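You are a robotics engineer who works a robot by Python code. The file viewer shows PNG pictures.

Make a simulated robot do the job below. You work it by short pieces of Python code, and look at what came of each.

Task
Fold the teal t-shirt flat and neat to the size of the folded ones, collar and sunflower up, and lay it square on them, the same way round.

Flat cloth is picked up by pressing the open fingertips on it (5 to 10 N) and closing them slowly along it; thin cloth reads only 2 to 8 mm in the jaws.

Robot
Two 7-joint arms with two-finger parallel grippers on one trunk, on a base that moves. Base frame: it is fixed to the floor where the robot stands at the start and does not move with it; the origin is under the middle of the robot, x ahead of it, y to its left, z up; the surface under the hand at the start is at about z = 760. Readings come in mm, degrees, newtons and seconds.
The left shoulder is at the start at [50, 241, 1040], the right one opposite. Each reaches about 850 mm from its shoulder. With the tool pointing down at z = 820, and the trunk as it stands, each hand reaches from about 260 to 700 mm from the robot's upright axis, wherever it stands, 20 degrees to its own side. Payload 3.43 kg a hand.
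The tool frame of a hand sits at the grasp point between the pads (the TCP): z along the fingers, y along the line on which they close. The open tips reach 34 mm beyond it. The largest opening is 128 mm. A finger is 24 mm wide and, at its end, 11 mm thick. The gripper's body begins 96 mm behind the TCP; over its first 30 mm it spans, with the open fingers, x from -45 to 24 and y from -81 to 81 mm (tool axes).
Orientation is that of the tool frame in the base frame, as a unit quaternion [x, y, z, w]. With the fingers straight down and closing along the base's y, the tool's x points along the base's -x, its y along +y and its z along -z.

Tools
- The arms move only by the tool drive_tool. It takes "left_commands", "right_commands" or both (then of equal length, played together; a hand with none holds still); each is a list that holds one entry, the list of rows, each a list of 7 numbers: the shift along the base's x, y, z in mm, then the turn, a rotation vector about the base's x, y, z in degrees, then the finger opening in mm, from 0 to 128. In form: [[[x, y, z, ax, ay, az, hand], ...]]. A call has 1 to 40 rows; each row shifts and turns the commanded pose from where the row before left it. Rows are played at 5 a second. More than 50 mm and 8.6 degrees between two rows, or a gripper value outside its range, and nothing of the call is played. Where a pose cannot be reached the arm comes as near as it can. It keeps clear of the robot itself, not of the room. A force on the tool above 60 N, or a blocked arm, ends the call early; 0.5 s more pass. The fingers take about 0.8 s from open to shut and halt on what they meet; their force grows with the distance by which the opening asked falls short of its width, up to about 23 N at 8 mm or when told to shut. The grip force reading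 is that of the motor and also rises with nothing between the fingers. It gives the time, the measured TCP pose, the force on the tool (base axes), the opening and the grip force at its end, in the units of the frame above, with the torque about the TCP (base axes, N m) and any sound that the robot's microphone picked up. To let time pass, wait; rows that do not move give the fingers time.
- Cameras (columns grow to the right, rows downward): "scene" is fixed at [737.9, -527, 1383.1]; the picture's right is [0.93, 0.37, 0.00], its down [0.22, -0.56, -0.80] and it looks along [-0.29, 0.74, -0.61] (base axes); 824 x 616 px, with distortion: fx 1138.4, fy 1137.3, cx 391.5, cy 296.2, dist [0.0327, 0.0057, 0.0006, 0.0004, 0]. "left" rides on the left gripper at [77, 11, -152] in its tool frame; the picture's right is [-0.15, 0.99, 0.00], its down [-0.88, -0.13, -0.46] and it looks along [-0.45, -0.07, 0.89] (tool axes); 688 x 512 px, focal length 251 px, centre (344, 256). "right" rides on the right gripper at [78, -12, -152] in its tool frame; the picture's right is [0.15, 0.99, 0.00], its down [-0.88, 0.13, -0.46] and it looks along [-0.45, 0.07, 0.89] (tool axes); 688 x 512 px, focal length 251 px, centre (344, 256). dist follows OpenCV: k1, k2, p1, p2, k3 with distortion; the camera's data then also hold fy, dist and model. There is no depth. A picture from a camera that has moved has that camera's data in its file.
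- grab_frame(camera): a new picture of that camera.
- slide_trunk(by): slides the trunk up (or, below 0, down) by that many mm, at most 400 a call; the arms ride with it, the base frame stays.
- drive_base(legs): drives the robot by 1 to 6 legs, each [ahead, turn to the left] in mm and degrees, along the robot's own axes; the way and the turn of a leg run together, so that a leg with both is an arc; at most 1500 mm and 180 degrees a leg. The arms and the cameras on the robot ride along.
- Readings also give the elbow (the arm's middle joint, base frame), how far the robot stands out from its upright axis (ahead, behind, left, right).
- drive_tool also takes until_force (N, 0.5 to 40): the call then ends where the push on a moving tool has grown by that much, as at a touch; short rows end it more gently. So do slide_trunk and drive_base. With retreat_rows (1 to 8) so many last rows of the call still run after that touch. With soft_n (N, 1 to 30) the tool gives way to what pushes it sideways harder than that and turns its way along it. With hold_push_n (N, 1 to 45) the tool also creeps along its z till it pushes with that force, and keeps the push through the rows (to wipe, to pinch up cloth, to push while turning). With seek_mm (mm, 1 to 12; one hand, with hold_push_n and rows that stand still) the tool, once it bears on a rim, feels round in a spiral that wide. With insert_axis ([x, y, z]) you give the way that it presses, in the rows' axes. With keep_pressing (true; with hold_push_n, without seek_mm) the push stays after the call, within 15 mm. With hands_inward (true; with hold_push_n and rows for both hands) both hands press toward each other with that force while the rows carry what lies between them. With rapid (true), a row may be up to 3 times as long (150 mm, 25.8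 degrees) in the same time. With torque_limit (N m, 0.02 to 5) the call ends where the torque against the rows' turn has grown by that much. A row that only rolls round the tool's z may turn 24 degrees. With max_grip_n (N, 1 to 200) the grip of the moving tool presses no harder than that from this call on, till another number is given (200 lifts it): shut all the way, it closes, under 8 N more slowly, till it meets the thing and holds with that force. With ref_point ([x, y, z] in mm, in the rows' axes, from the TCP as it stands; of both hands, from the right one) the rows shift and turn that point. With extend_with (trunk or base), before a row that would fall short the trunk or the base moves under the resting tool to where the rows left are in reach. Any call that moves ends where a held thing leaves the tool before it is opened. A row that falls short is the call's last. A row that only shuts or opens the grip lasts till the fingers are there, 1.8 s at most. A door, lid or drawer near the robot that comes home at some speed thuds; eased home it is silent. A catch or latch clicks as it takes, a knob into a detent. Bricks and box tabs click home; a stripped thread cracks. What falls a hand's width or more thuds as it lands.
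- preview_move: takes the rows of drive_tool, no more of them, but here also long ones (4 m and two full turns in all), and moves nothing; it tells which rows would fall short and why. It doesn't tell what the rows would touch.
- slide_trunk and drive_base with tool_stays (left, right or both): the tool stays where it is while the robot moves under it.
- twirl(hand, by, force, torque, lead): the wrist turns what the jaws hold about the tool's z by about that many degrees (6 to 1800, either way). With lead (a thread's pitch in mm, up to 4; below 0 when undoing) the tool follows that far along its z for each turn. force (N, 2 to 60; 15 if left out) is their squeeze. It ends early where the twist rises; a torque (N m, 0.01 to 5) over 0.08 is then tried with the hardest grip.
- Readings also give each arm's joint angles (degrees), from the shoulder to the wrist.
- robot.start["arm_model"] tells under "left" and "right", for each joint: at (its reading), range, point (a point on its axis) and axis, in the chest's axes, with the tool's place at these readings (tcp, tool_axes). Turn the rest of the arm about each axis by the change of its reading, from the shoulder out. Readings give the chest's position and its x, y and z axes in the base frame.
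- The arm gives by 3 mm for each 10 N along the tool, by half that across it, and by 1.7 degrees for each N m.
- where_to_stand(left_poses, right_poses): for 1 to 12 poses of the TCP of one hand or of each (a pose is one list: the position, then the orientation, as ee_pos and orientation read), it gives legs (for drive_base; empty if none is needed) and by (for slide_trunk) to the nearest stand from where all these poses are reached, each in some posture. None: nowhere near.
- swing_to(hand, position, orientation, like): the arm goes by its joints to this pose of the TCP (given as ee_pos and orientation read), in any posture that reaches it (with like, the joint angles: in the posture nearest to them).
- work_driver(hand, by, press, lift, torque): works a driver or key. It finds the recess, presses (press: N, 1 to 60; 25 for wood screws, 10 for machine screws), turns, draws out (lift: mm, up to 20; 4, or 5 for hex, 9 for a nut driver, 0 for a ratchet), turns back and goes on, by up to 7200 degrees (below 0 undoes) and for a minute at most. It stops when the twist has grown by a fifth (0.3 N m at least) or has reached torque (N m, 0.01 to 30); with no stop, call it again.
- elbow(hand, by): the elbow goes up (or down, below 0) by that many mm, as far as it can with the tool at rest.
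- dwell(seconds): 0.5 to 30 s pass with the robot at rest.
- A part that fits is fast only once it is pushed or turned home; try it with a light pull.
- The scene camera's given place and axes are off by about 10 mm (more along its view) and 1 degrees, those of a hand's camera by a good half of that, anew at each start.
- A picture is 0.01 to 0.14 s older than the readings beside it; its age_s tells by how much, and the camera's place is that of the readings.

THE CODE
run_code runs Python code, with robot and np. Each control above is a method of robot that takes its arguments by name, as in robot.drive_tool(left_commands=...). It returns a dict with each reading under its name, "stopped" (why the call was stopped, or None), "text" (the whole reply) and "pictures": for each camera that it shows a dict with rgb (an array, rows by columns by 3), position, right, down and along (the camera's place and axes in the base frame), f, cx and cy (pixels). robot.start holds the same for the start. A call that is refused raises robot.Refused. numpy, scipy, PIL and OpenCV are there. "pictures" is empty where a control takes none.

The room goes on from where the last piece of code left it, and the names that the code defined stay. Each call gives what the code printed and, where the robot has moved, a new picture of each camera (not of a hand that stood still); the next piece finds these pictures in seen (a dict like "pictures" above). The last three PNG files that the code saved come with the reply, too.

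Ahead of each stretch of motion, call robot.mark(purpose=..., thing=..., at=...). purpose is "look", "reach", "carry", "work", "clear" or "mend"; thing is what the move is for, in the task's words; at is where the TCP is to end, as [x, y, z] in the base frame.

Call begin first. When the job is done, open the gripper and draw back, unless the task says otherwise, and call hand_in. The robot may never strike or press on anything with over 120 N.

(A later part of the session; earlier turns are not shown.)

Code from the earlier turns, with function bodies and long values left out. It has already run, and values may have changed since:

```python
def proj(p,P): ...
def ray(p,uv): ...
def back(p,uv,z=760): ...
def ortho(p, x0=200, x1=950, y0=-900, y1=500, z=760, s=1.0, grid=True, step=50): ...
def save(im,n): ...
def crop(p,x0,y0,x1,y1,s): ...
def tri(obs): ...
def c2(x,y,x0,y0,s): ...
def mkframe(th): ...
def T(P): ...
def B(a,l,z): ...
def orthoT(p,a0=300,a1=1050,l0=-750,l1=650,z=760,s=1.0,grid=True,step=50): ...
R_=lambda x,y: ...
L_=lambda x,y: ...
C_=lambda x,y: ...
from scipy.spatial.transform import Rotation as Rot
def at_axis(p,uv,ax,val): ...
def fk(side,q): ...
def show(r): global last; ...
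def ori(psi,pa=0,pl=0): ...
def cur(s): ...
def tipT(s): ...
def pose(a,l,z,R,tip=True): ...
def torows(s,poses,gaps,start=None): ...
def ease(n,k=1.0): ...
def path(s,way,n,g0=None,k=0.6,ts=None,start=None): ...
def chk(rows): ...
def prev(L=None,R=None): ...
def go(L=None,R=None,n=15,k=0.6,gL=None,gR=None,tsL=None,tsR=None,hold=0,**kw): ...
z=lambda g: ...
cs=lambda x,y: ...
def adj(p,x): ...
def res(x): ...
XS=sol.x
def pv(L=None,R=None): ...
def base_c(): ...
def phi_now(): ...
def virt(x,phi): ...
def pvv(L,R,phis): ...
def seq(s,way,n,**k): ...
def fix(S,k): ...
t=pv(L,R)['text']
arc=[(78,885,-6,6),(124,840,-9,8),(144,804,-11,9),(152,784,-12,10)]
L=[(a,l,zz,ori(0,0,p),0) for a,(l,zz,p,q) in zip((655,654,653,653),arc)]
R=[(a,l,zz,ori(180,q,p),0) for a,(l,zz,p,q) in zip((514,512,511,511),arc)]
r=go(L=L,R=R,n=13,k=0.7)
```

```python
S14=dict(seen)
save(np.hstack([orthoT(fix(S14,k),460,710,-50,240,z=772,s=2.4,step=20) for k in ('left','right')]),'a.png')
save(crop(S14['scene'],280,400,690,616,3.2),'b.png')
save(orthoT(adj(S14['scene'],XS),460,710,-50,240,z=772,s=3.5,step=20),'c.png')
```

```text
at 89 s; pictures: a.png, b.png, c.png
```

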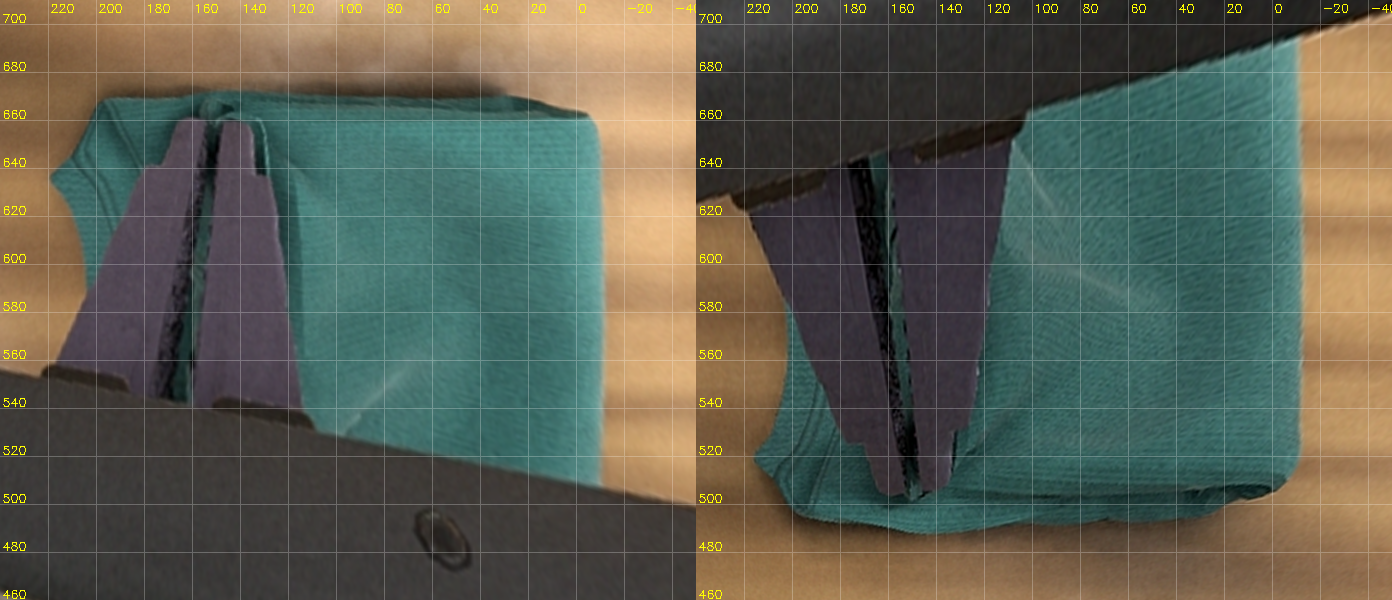

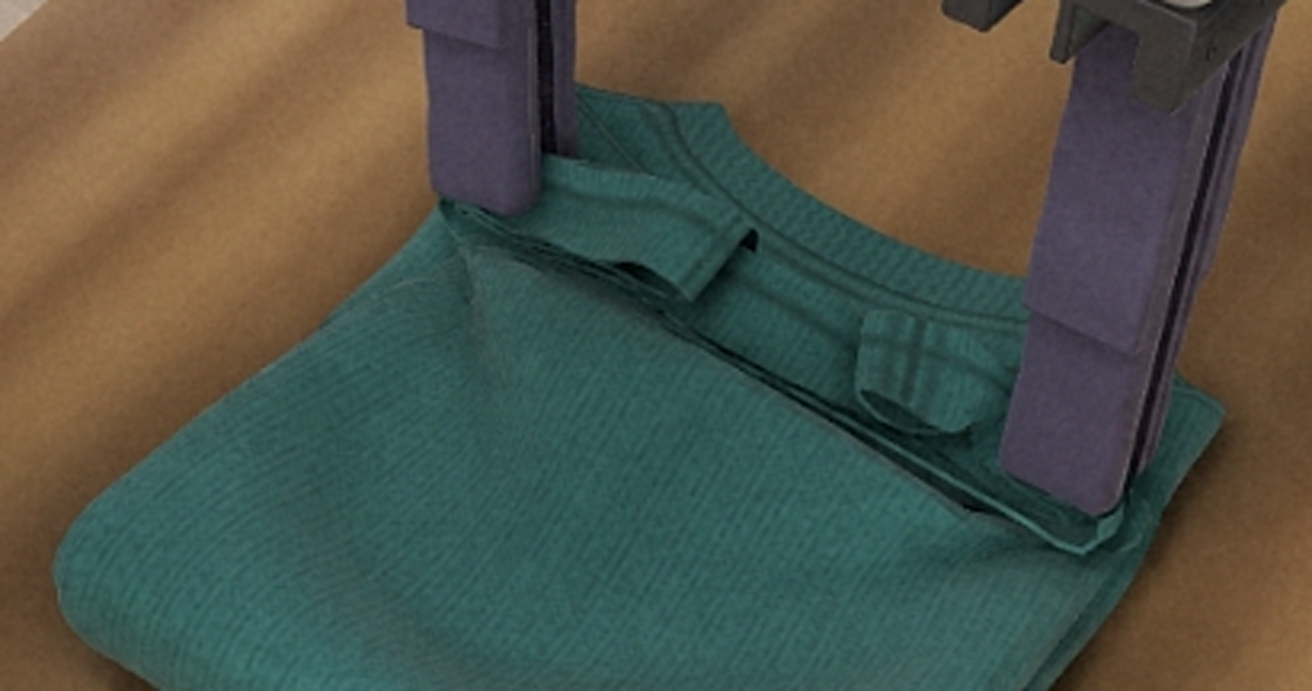

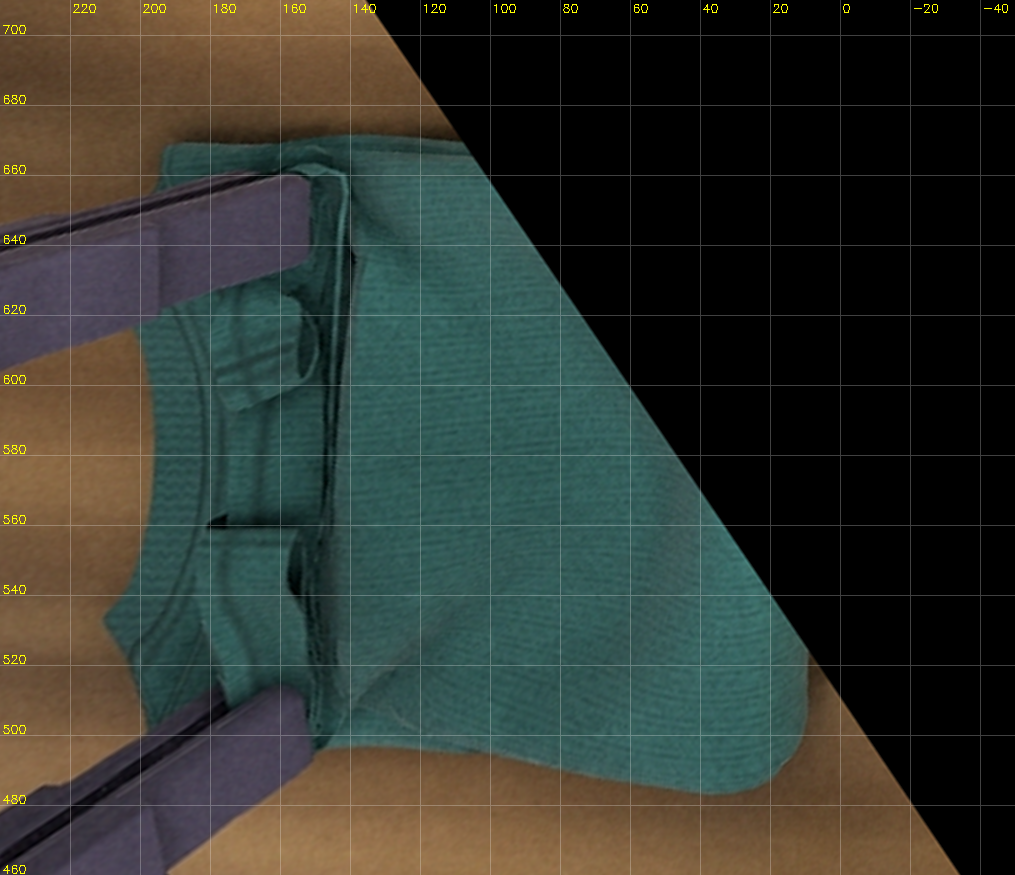

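```python
robot.mark(purpose='clear',thing='teal t-shirt',at=B(653,200,820).tolist())
way=[(153,787,-6,26),(156,786,0,52)]
r=go(L=[(652,l,zz,ori(0,0,p),g) for l,zz,p,g in way],R=[(512,l,zz,ori(180,8,p),g) for l,zz,p,g in way],n=6,k=0,gL=9,gR=9,tsL=[0,.5,1],tsR=[0,.5,1])
```

```text
left max step (np.float64(2.0), np.float64(2.0))
right max step (np.float64(2.3), np.float64(2.0))
stopped: None t 91.0
left T [652.7 156.2 820.7] z [ 0. -0. -1.] x [1. 0. 0.] F [-0.2  0.6 -0.4] gap 52.2 gf 0.1 q [92.4, 17.9, -90.0, 81.7, 92.0, -90.8, -130.8] elb [ 439.  369. 1051.]
right T [507.2 156.  820.8] z [ 0.14 -0.   -0.99] x [-0.99  0.   -0.14] F [-1.4  1.3  2.1] gap 51.5 gf 0.0 q [103.2, -5.2, -98.6, 94.6, -85.0, 82.6, -66.1] elb [ 570. -124. 1105.]
chest [ 182.2  -27.9 1038.2] base [169.6, -72.9, 0.5]
at 91 s; pictures: scene, right, left
```

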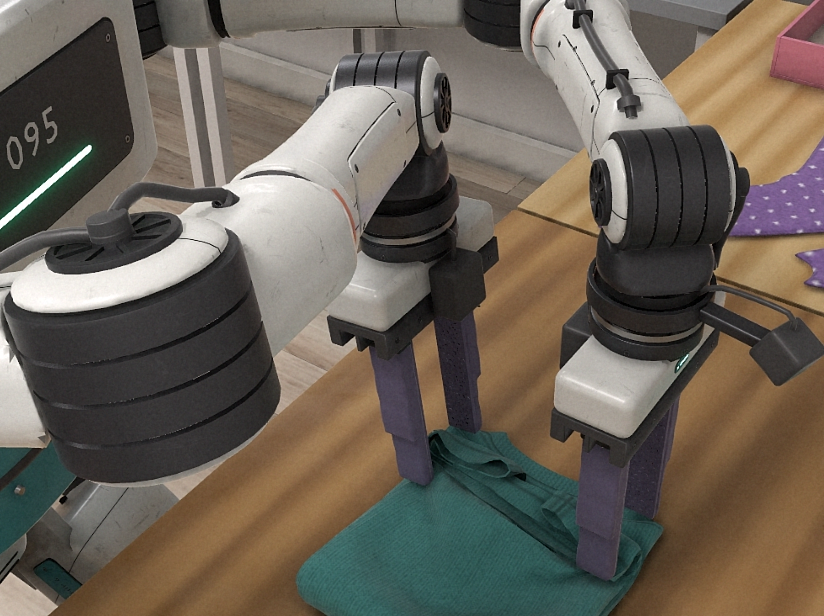

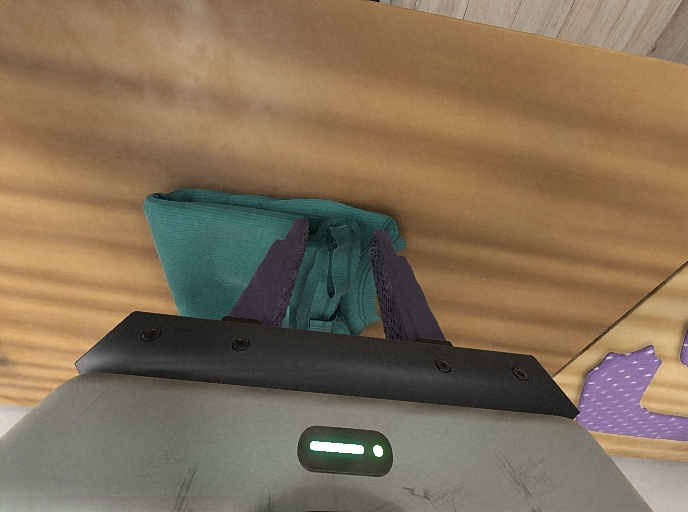

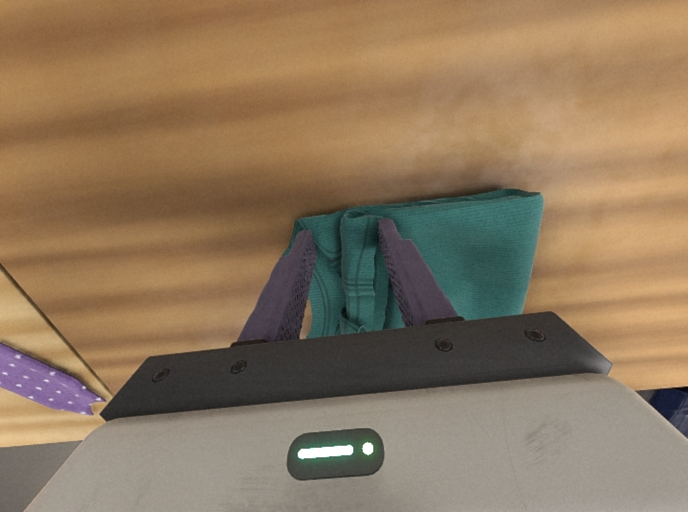

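```python
S15=dict(seen)
save(np.hstack([crop(S15['left'],290,195,420,345,5),crop(S15['right'],280,195,410,345,5)]),'a.png')
save(crop(S15['scene'],380,410,680,616,4.4),'b.png')
save(np.hstack([orthoT(q,480,690,90,230,z=784,s=3.4,step=20) for q in (fix(S15,'left'),fix(S15,'right'),adj(S15['scene'],XS))]),'c.png')
```

```text
at 91 s; pictures: a.png, b.png, c.png
```

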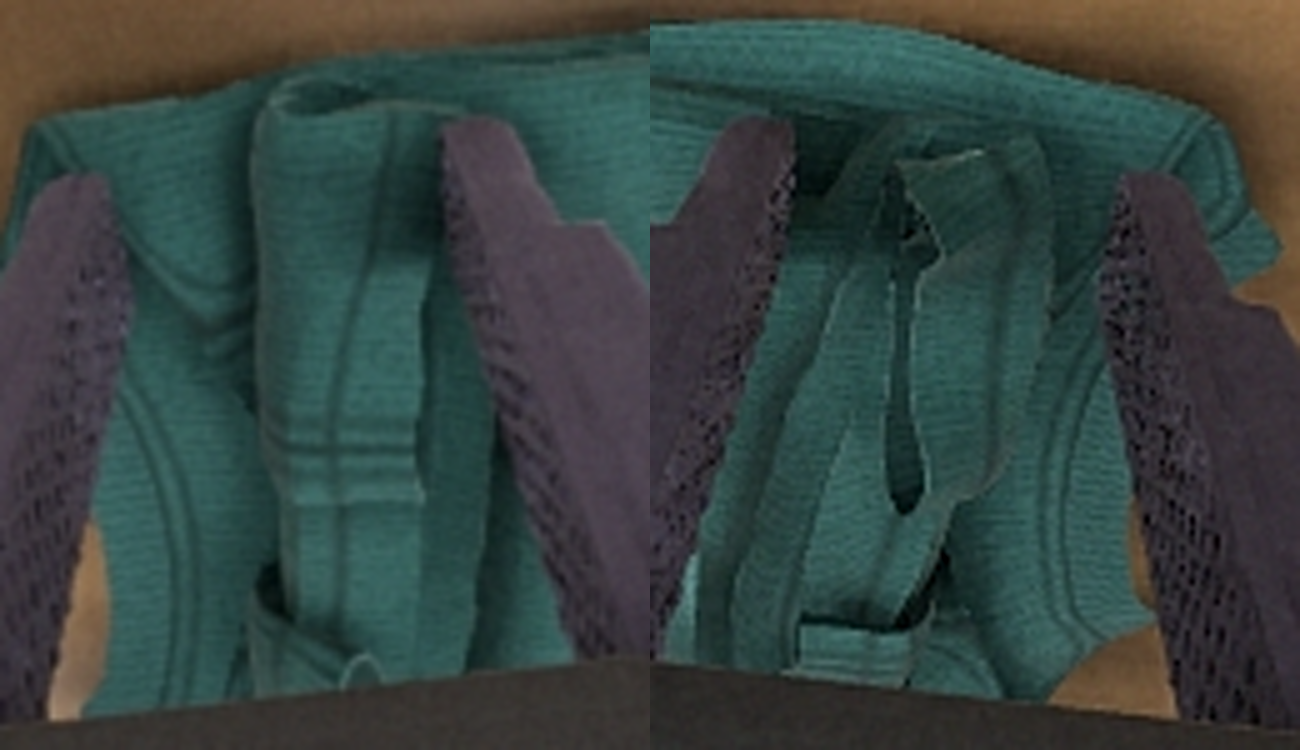

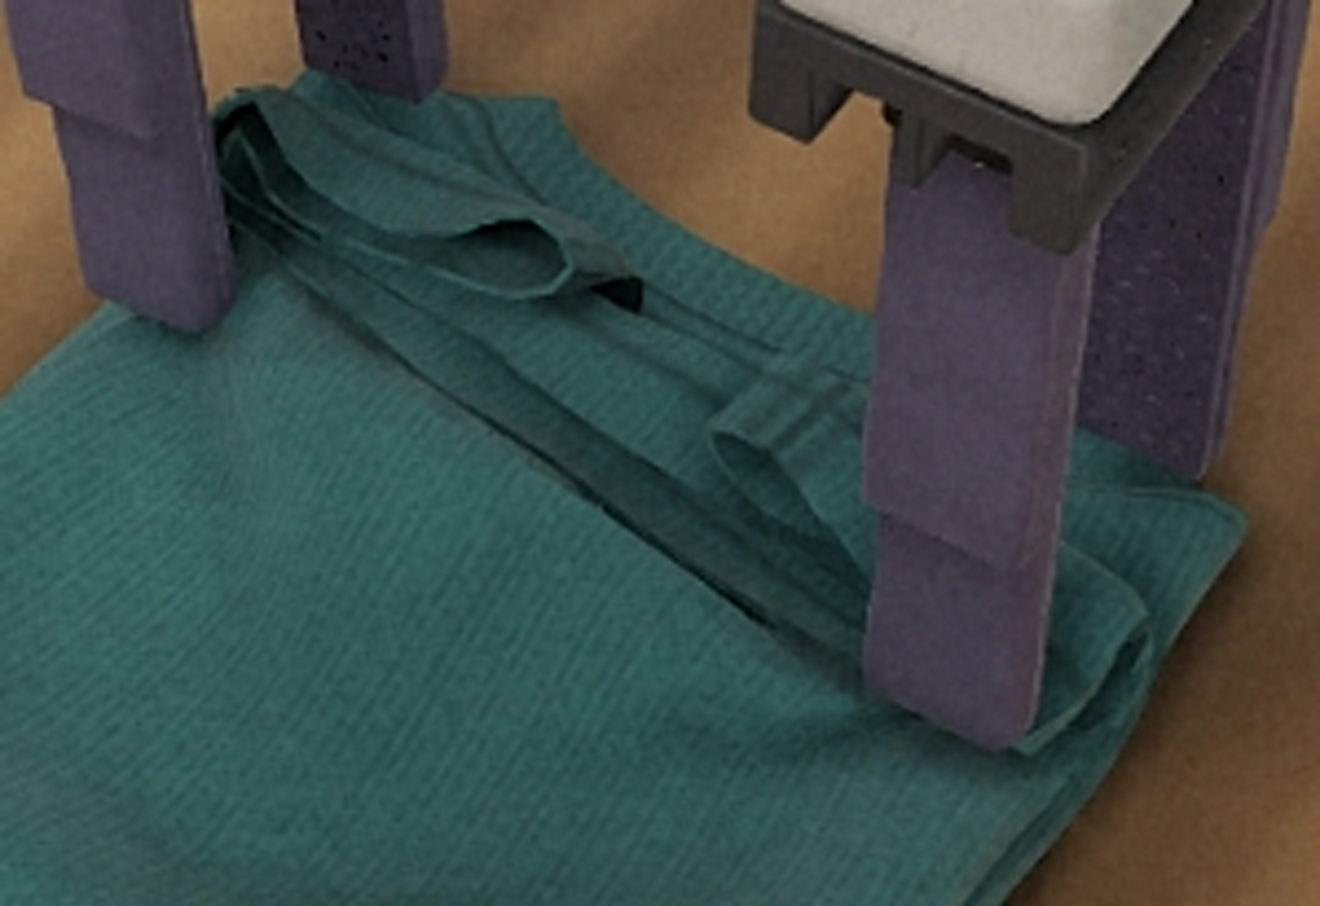

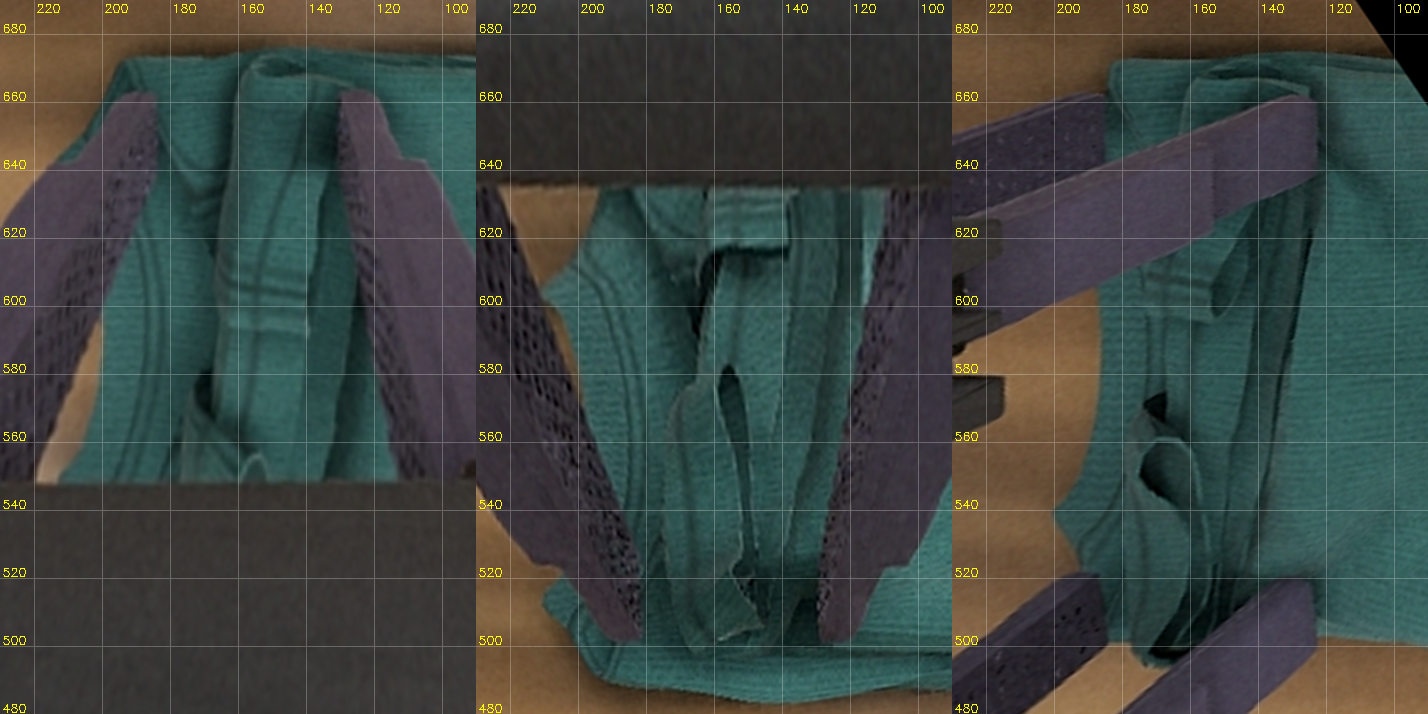

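```python
robot.mark(purpose='work',thing='teal t-shirt hem',at=B(644,222,816).tolist())
wl=[(147,788,4),(144,781,6),(152,780.5,6),(190,780.5,6),(224,780,6),(228,792,6),(220,835,4)]
wr=[(154,787,4),(153,780.5,6),(159,780,6),(192,780,6),(224,779.5,6),(228,792,6),(220,835,4)]
L=[(645,l,zz,ori(0,0,p),60) for l,zz,p in wl]; R=[(521,l,zz,ori(180,8,p),60) for l,zz,p in wr]
t=pv(L,R)['text']; print(t)
ts=[0,.12,.22,.3,.55,.8,.88,1]
if 'every' in t: r=go(L=L,R=R,n=22,k=0.1,tsL=ts,tsR=ts)
```

```text
every row is in reach
left max step (np.float64(19.0), np.float64(1.4))
right max step (np.float64(18.9), np.float64(1.4))
stopped: None t 95.8
left T [644.4 218.3 868.3] z [-0.    0.07 -1.  ] x [ 1. -0. -0.] F [ 0.8 -1.5 -1.3] gap 60.1 gf 0.0 q [98.0, 24.3, -89.9, 83.7, 94.0, -97.1, -135.7] elb [ 418.  398. 1080.]
right T [516.7 217.4 868. ] z [ 0.14  0.07 -0.99] x [-0.99  0.   -0.14] F [-2.1  0.7  0.1] gap 59.8 gf 0.1 q [105.2, -12.2, -93.4, 80.3, -83.2, 84.8, -72.8] elb [ 550.  -91. 1116.]
chest [ 182.3  -27.7 1039.1] base [169.6, -72.9, 0.5]
at 96 s; pictures: scene, right, left
```

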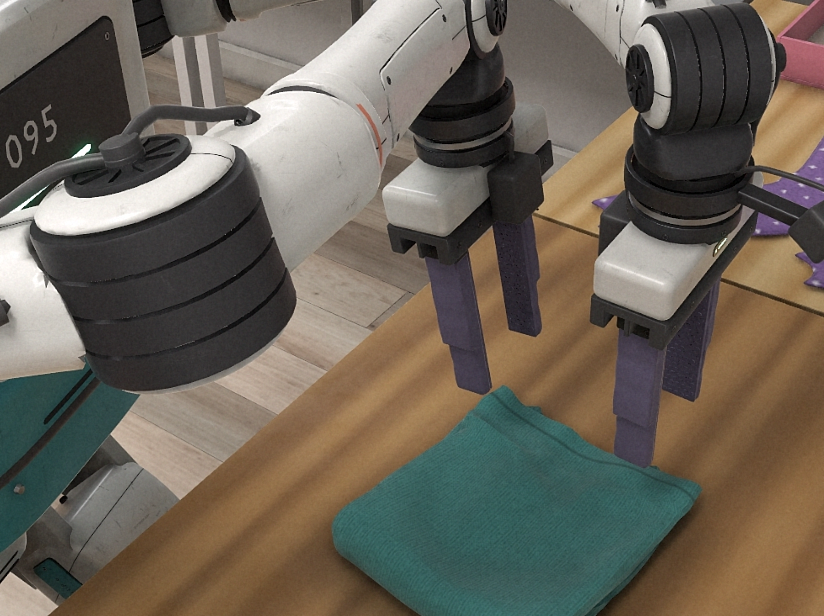

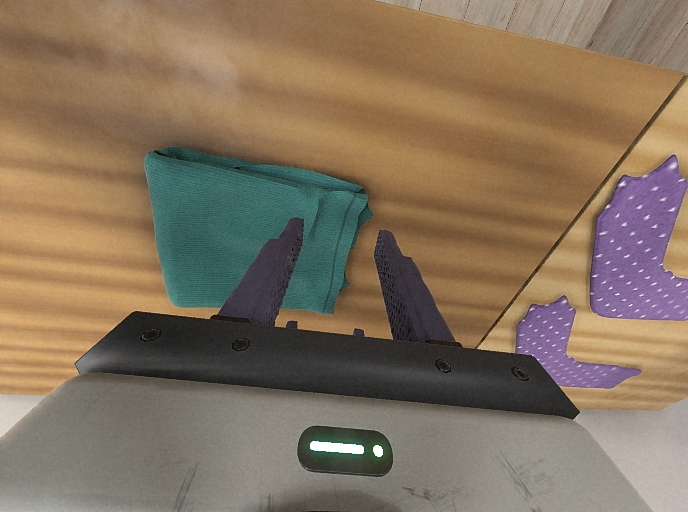

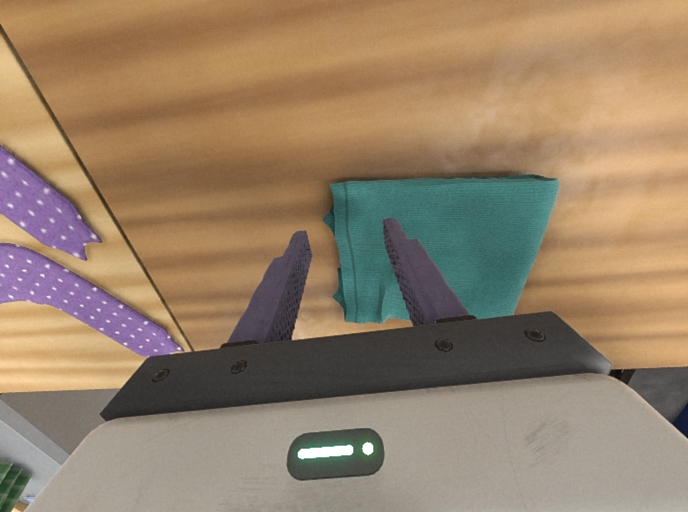

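```python
S16=dict(seen)
save(np.hstack([orthoT(fix(S16,k),460,730,0,290,z=775,s=2.4,step=20) for k in ('left','right')]),'a.png')
save(crop(S16['scene'],320,370,720,616,3.3),'b.png')
save(crop(S16['right'],130,130,400,330,5),'c.png')
```

```text
at 96 s; pictures: a.png, b.png, c.png
```

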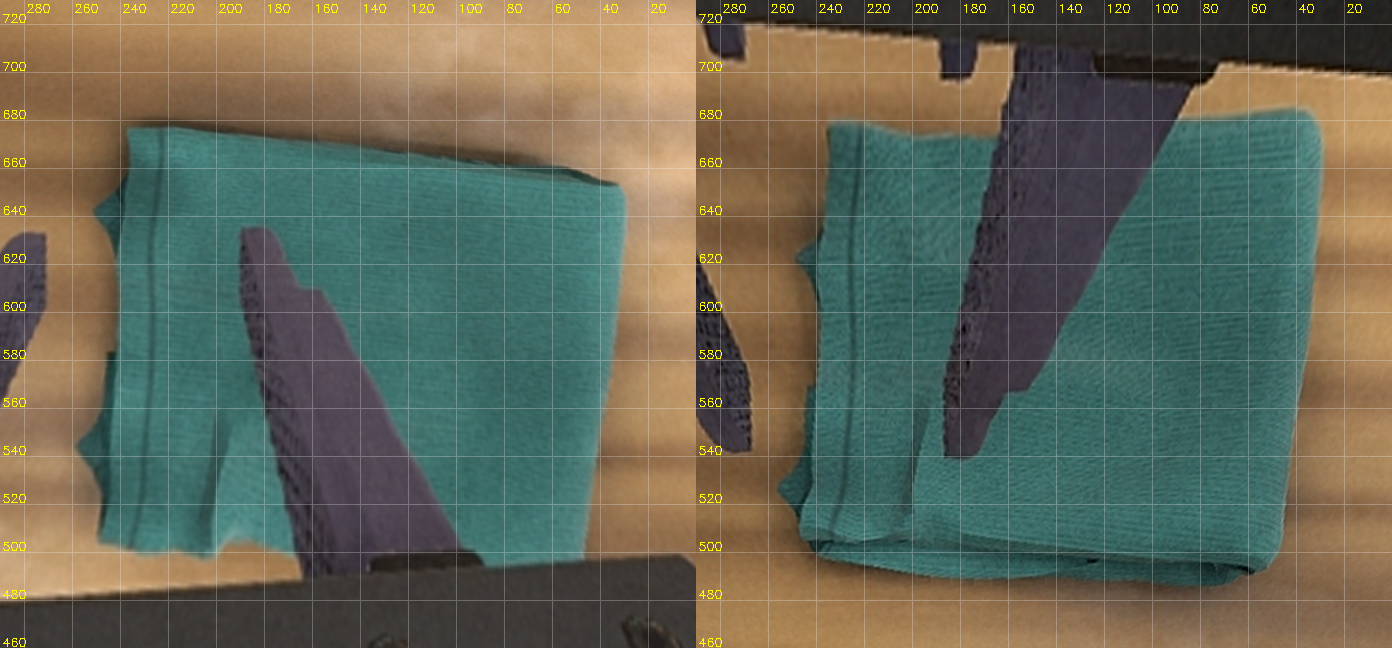

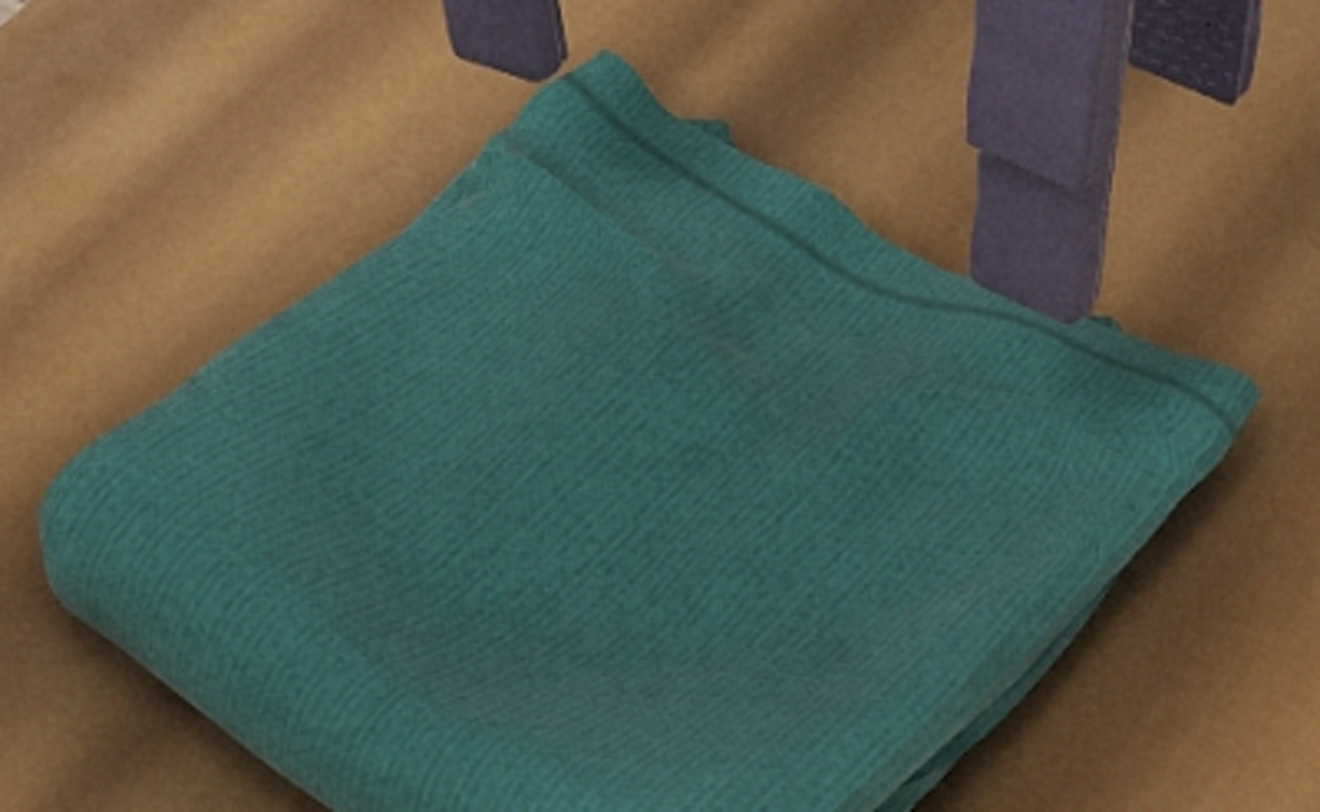

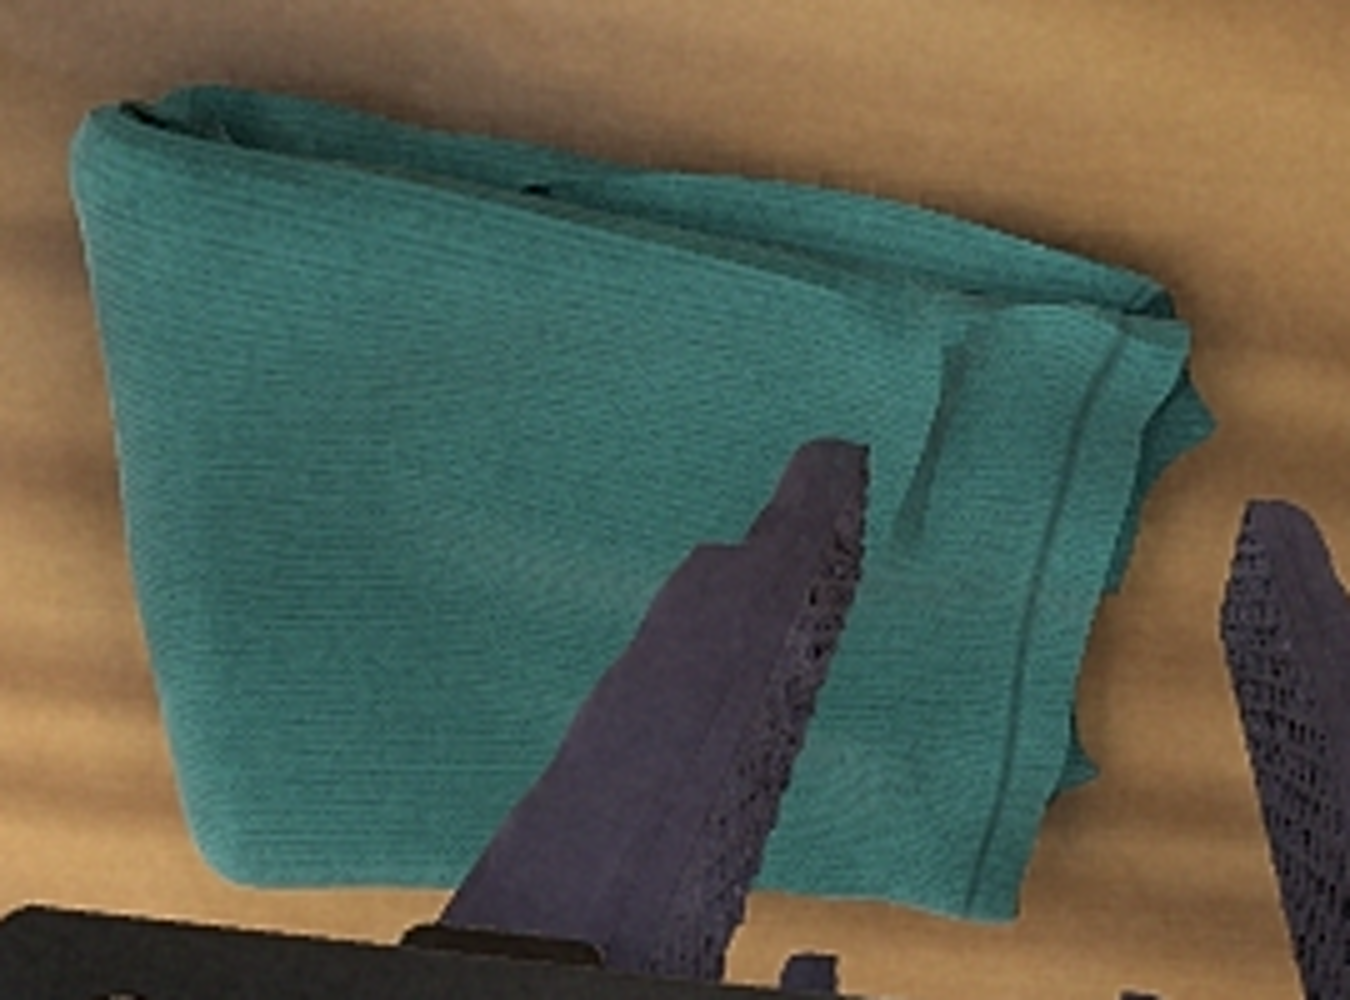

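```python
def oriy(psi,pa,pl,yaw): return Rot.from_rotvec([0,0,np.radians(yaw)])*ori(psi,pa,pl)
def ride(s,phi):
    P=B(*tipT(s)); Rz=Rot.from_rotvec([0,0,-np.radians(phi-phi_now())]); c=base_c()
    return (*T(Rz.apply(P-c)+c),Rz*cur(s)[1],60)
for phi in (8,14,20):
  for tilt in (35,42,50):
    lean=14
    L=[ride('left',phi),(645,0,820,oriy(0,lean,tilt,-6),50),(646,45,786,oriy(0,lean,tilt,-6),50),(646,35,772,oriy(0,lean,tilt,-6),0),(650,50,900,oriy(0,lean,20,-6),0),(660,10,1045,oriy(0,lean,0,-6),0)]
    R=[ride('right',phi),(503,15,820,oriy(180,lean,tilt,-6),50),(505,60,786,oriy(180,lean,tilt,-6),50),(505,50,772,oriy(180,lean,tilt,-6),0),(509,65,900,oriy(180,lean,20,-6),0),(519,25,1045,oriy(180,lean,0,-6),0)]
    print(phi,tilt,pvv(L,R,phi))
```

```text
8 35 every row is in reach
8 42 every row is in reach
8 50 every row is in reach
14 35 every row is in reach
14 42 every row is in reach
14 50 every row is in reach
20 35 right hand would fall short: row 5, 6 (row 5: the arm would meet the robot's body; short by 10.0 mm and 1.0 degrees; the last pose is in reach with the trunk moved by 100
20 42 right hand would fall short: row 5, 6 (row 5: the arm would meet the robot's body; short by 9.0 mm and 1.0 degrees; the last pose is in reach with the trunk moved by 100.
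20 50 right hand would fall short: row 5, 6 (row 5: the arm would meet the robot's body; short by 6.0 mm and 1.0 degrees; the last pose is in reach with the trunk moved by 100.
at 96 s; pictures: scene
```

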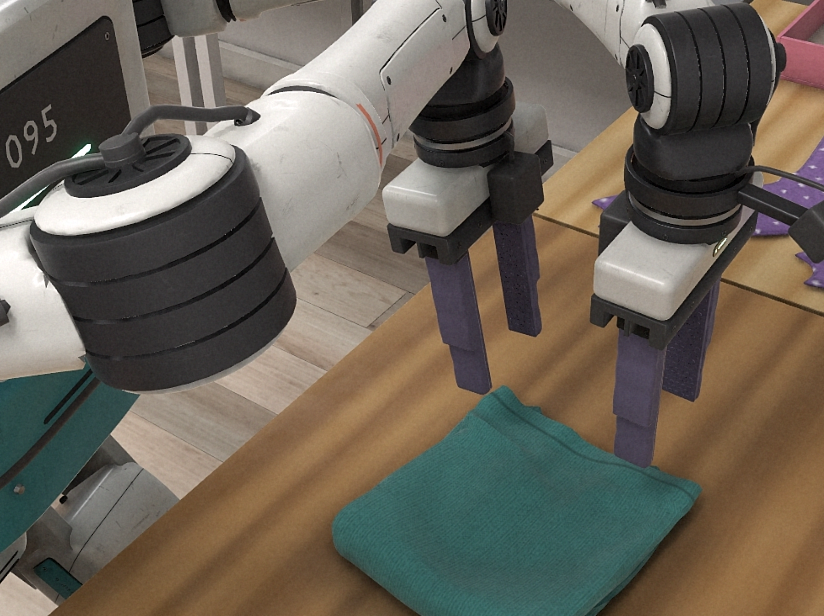

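```python
robot.mark(purpose='reach',thing='folded teal t-shirt',at=B(640,18,800).tolist())
r=robot.drive_base(legs=[[0,-25]]); show(r); print(phi_now(),tipT('left'),tipT('right'))
LEAN=13; TILT=42; YAW=-6
L=[(672,-2,838,oriy(0,6,22,-15),54),(640,2,812,oriy(0,LEAN,TILT,YAW),50)]; R=[(545,32,838,oriy(180,10,22,-15),54),(502,17,812,oriy(180,LEAN,TILT,YAW),50)]
t=pv(L,R)['text']; print(t)
if 'every' in t: r=go(L=L,R=R,n=11,k=0.6,gL=60,gR=60,tsL=[0,.5,1],tsR=[0,.5,1])
```

```text
stopped: None t 97.8
left T [705.1  -3.4 868. ] z [ 0.03  0.07 -1.  ] x [ 0.9  -0.43 -0.  ] F [-0.2 -0.5 -0.9] gap 60.1 gf 0.0 q [97.9, 24.1, -89.9, 83.6, 94.0, -97.1, -135.7] elb [ 578.  256. 1079.]
right T [588.8  51.9 867.9] z [ 0.16 -0.   -0.99] x [-0.89  0.43 -0.14] F [-1.5  0.2  0.5] gap 59.8 gf 0.1 q [105.2, -12.3, -93.4, 80.3, -83.2, 84.8, -72.8] elb [ 487. -241. 1116.]
chest [ 182.3  -27.9 1039.1] base [166.8, -72.2, -24.5]
10.1 [706.05475005  -1.12952771 834.08689865] [594.10997768  51.83156056 834.31695185]
every row is in reach
left max step (np.float64(10.7), np.float64(5.1))
right max step (np.float64(13.8), np.float64(5.1))
stopped: None t 100.5
left T [630.1 -19.5 837. ] z [ 0.29  0.62 -0.72] x [ 0.95 -0.25  0.17] F [-1.1 -0.1  1.3] gap 50.0 gf 0.0 q [111.5, -5.6, -119.3, 88.0, 99.3, -102.3, -96.8] elb [ 551.  102. 1142.]
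right T [491.7  -4.3 836.9] z [ 0.29  0.62 -0.72] x [-0.95  0.25 -0.17] F [-0.3  0.7 -0.3] gap 50.8 gf 0.0 q [89.1, 28.1, -96.7, 136.0, -124.7, 50.7, -59.7] elb [ 444. -451. 1032.]
chest [ 182.1  -27.8 1039. ] base [166.8, -72.2, -24.5]
at 100 s; pictures: scene, right, left
```

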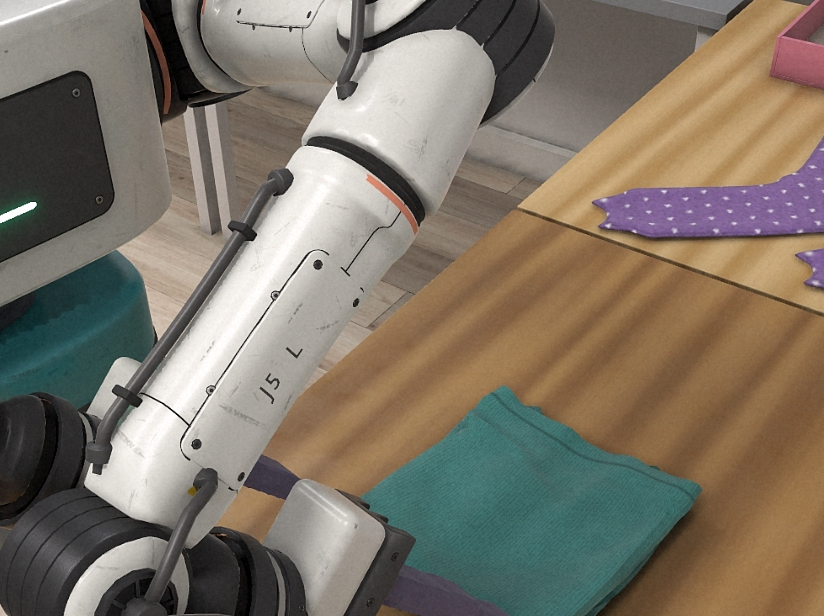

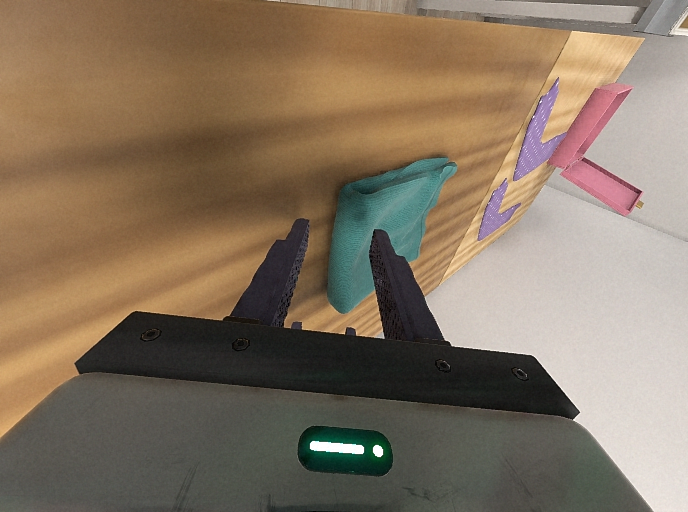

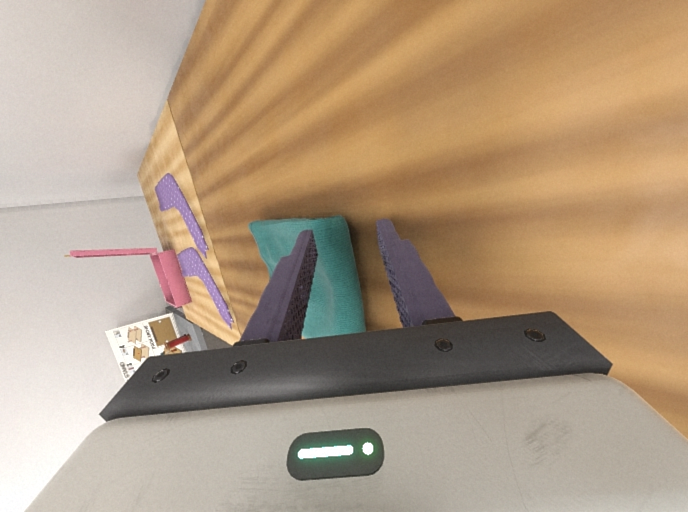

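```python
S17=dict(seen)
save(np.hstack([orthoT(fix(S17,k),460,700,0,140,z=775,s=4,step=20) for k in ('left','right')]),'a.png')
for S in (S16,S17):
    for k in ('left','right'): print(k,T(S[k]['position']).round())
save(np.hstack([crop(S17['left'],240,190,420,340,4),crop(S17['right'],290,150,470,300,4)]),'b.png')
```

```text
left [ 722.  196. 1020.]
right [ 419.  196. 1006.]
left [ 658. -142.  954.]
right [373. -89. 926.]
at 100 s; pictures: a.png, b.png
```

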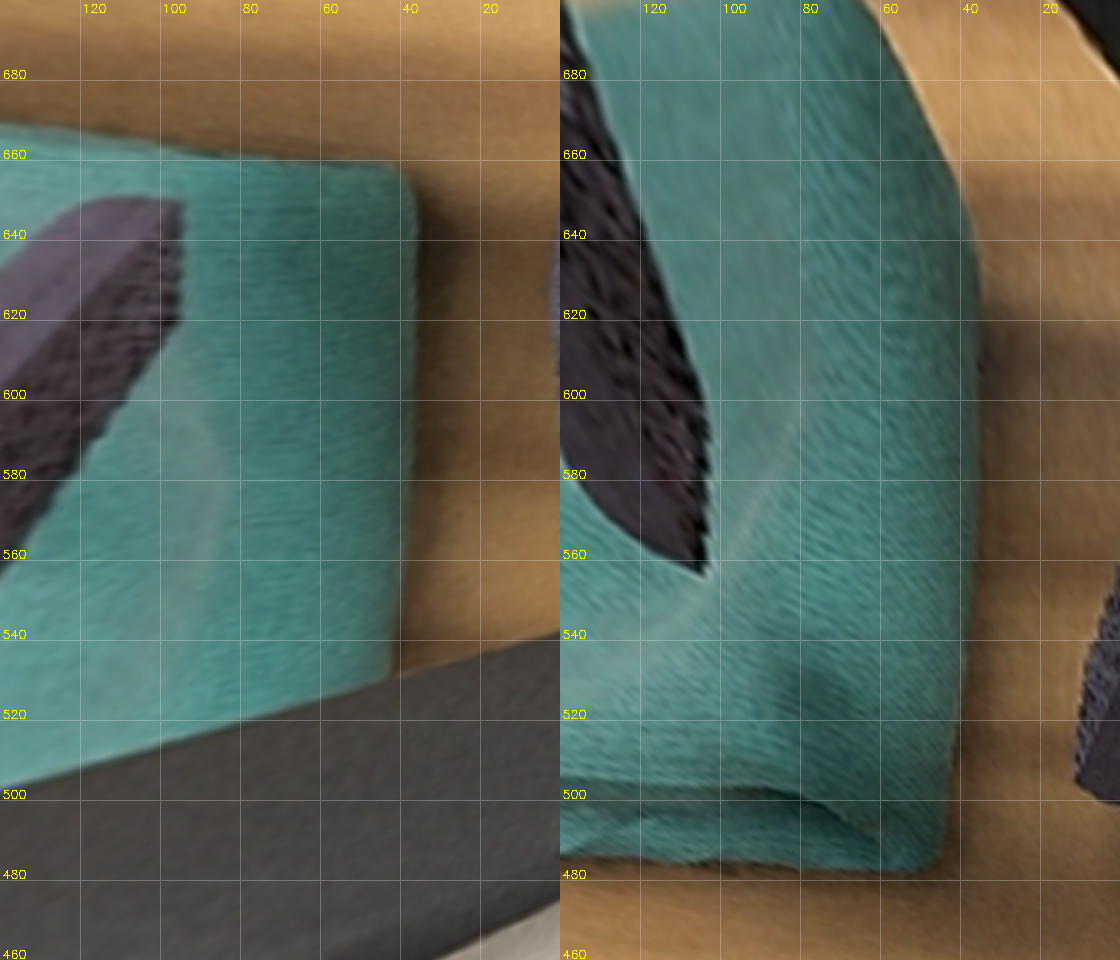

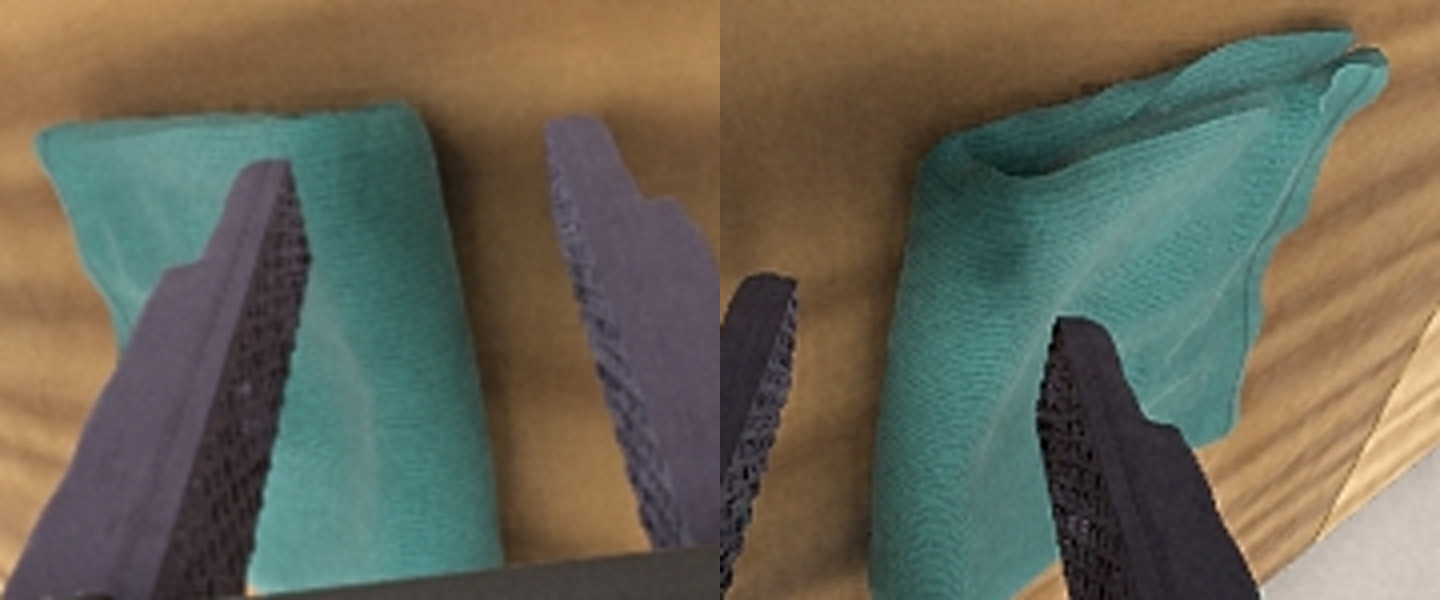

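```python
YAW=-5
oL=oriy(0,LEAN,TILT,YAW); oR=oriy(180,LEAN,TILT,YAW)
r=go(L=[(641,27,797,oL,42),(642,39,785,oL,40)],R=[(502,37,797,oR,42),(503,47.5,785,oR,40)],n=7,k=0.8,gL=50,gR=50)
print(tipT('left'),tipT('right'))
```

```text
left max step (np.float64(9.5), np.float64(0.3))
right max step (np.float64(8.4), np.float64(0.4))
stopped: None t 102.1
left T [632.3  17.6 809.2] z [ 0.28  0.63 -0.72] x [ 0.96 -0.24  0.16] F [-1.7 -1.9  2.1] gap 42.1 gf 0.1 q [109.5, -0.6, -122.3, 93.9, 96.2, -99.6, -94.1] elb [ 562.  128. 1132.]
right T [493.1  26.1 809. ] z [ 0.28  0.63 -0.72] x [-0.96  0.24 -0.17] F [-2.  -0.2  0.5] gap 41.8 gf 0.1 q [84.4, 21.4, -98.6, 131.3, -131.3, 51.6, -57.5] elb [ 461. -420. 1007.]
chest [ 182.2  -27.8 1039. ] base [166.8, -72.2, -24.5]
[641.79583614  39.09114186 784.63188957] [502.77225978  47.54421413 784.41517327]
at 102 s; pictures: scene, right, left
```

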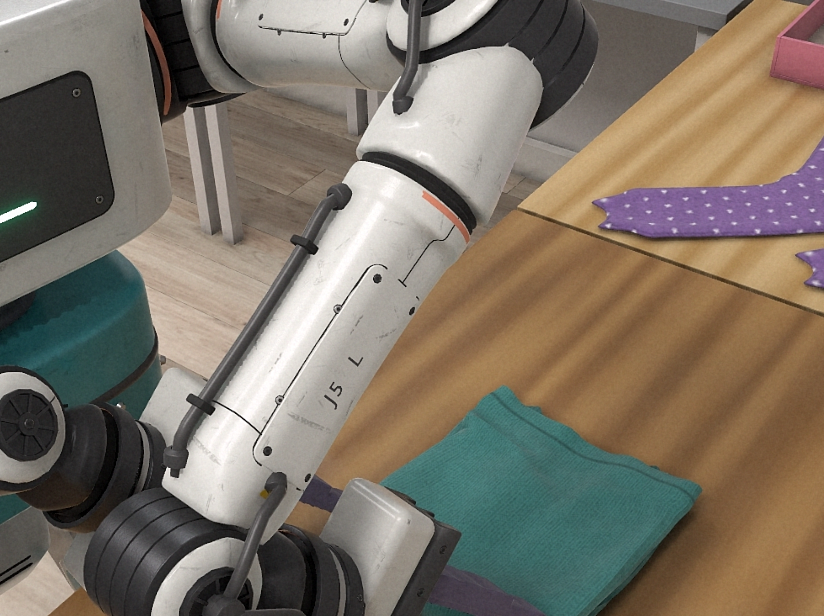

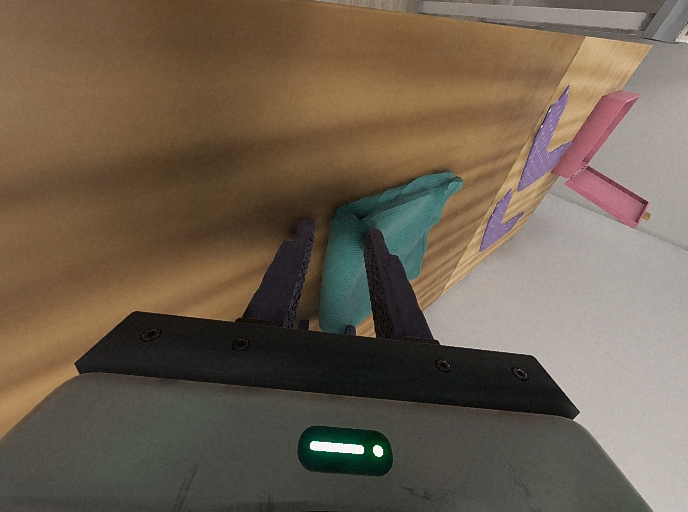

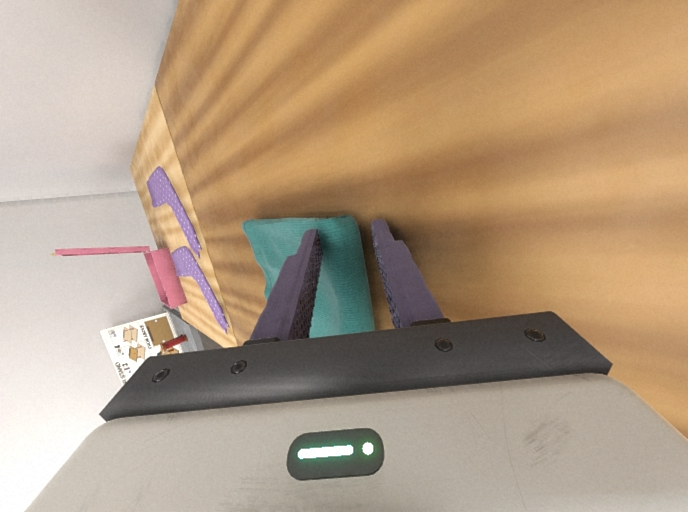

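```python
S18=dict(seen)
def bright(im,g=1.5): return np.clip(im.astype(float)*g,0,255).astype(np.uint8)
save(np.hstack([crop(S18['left'],285,190,405,300,6),bright(crop(S18['right'],285,180,405,290,6))]),'a.png')
```

```text
at 102 s; pictures: a.png
```

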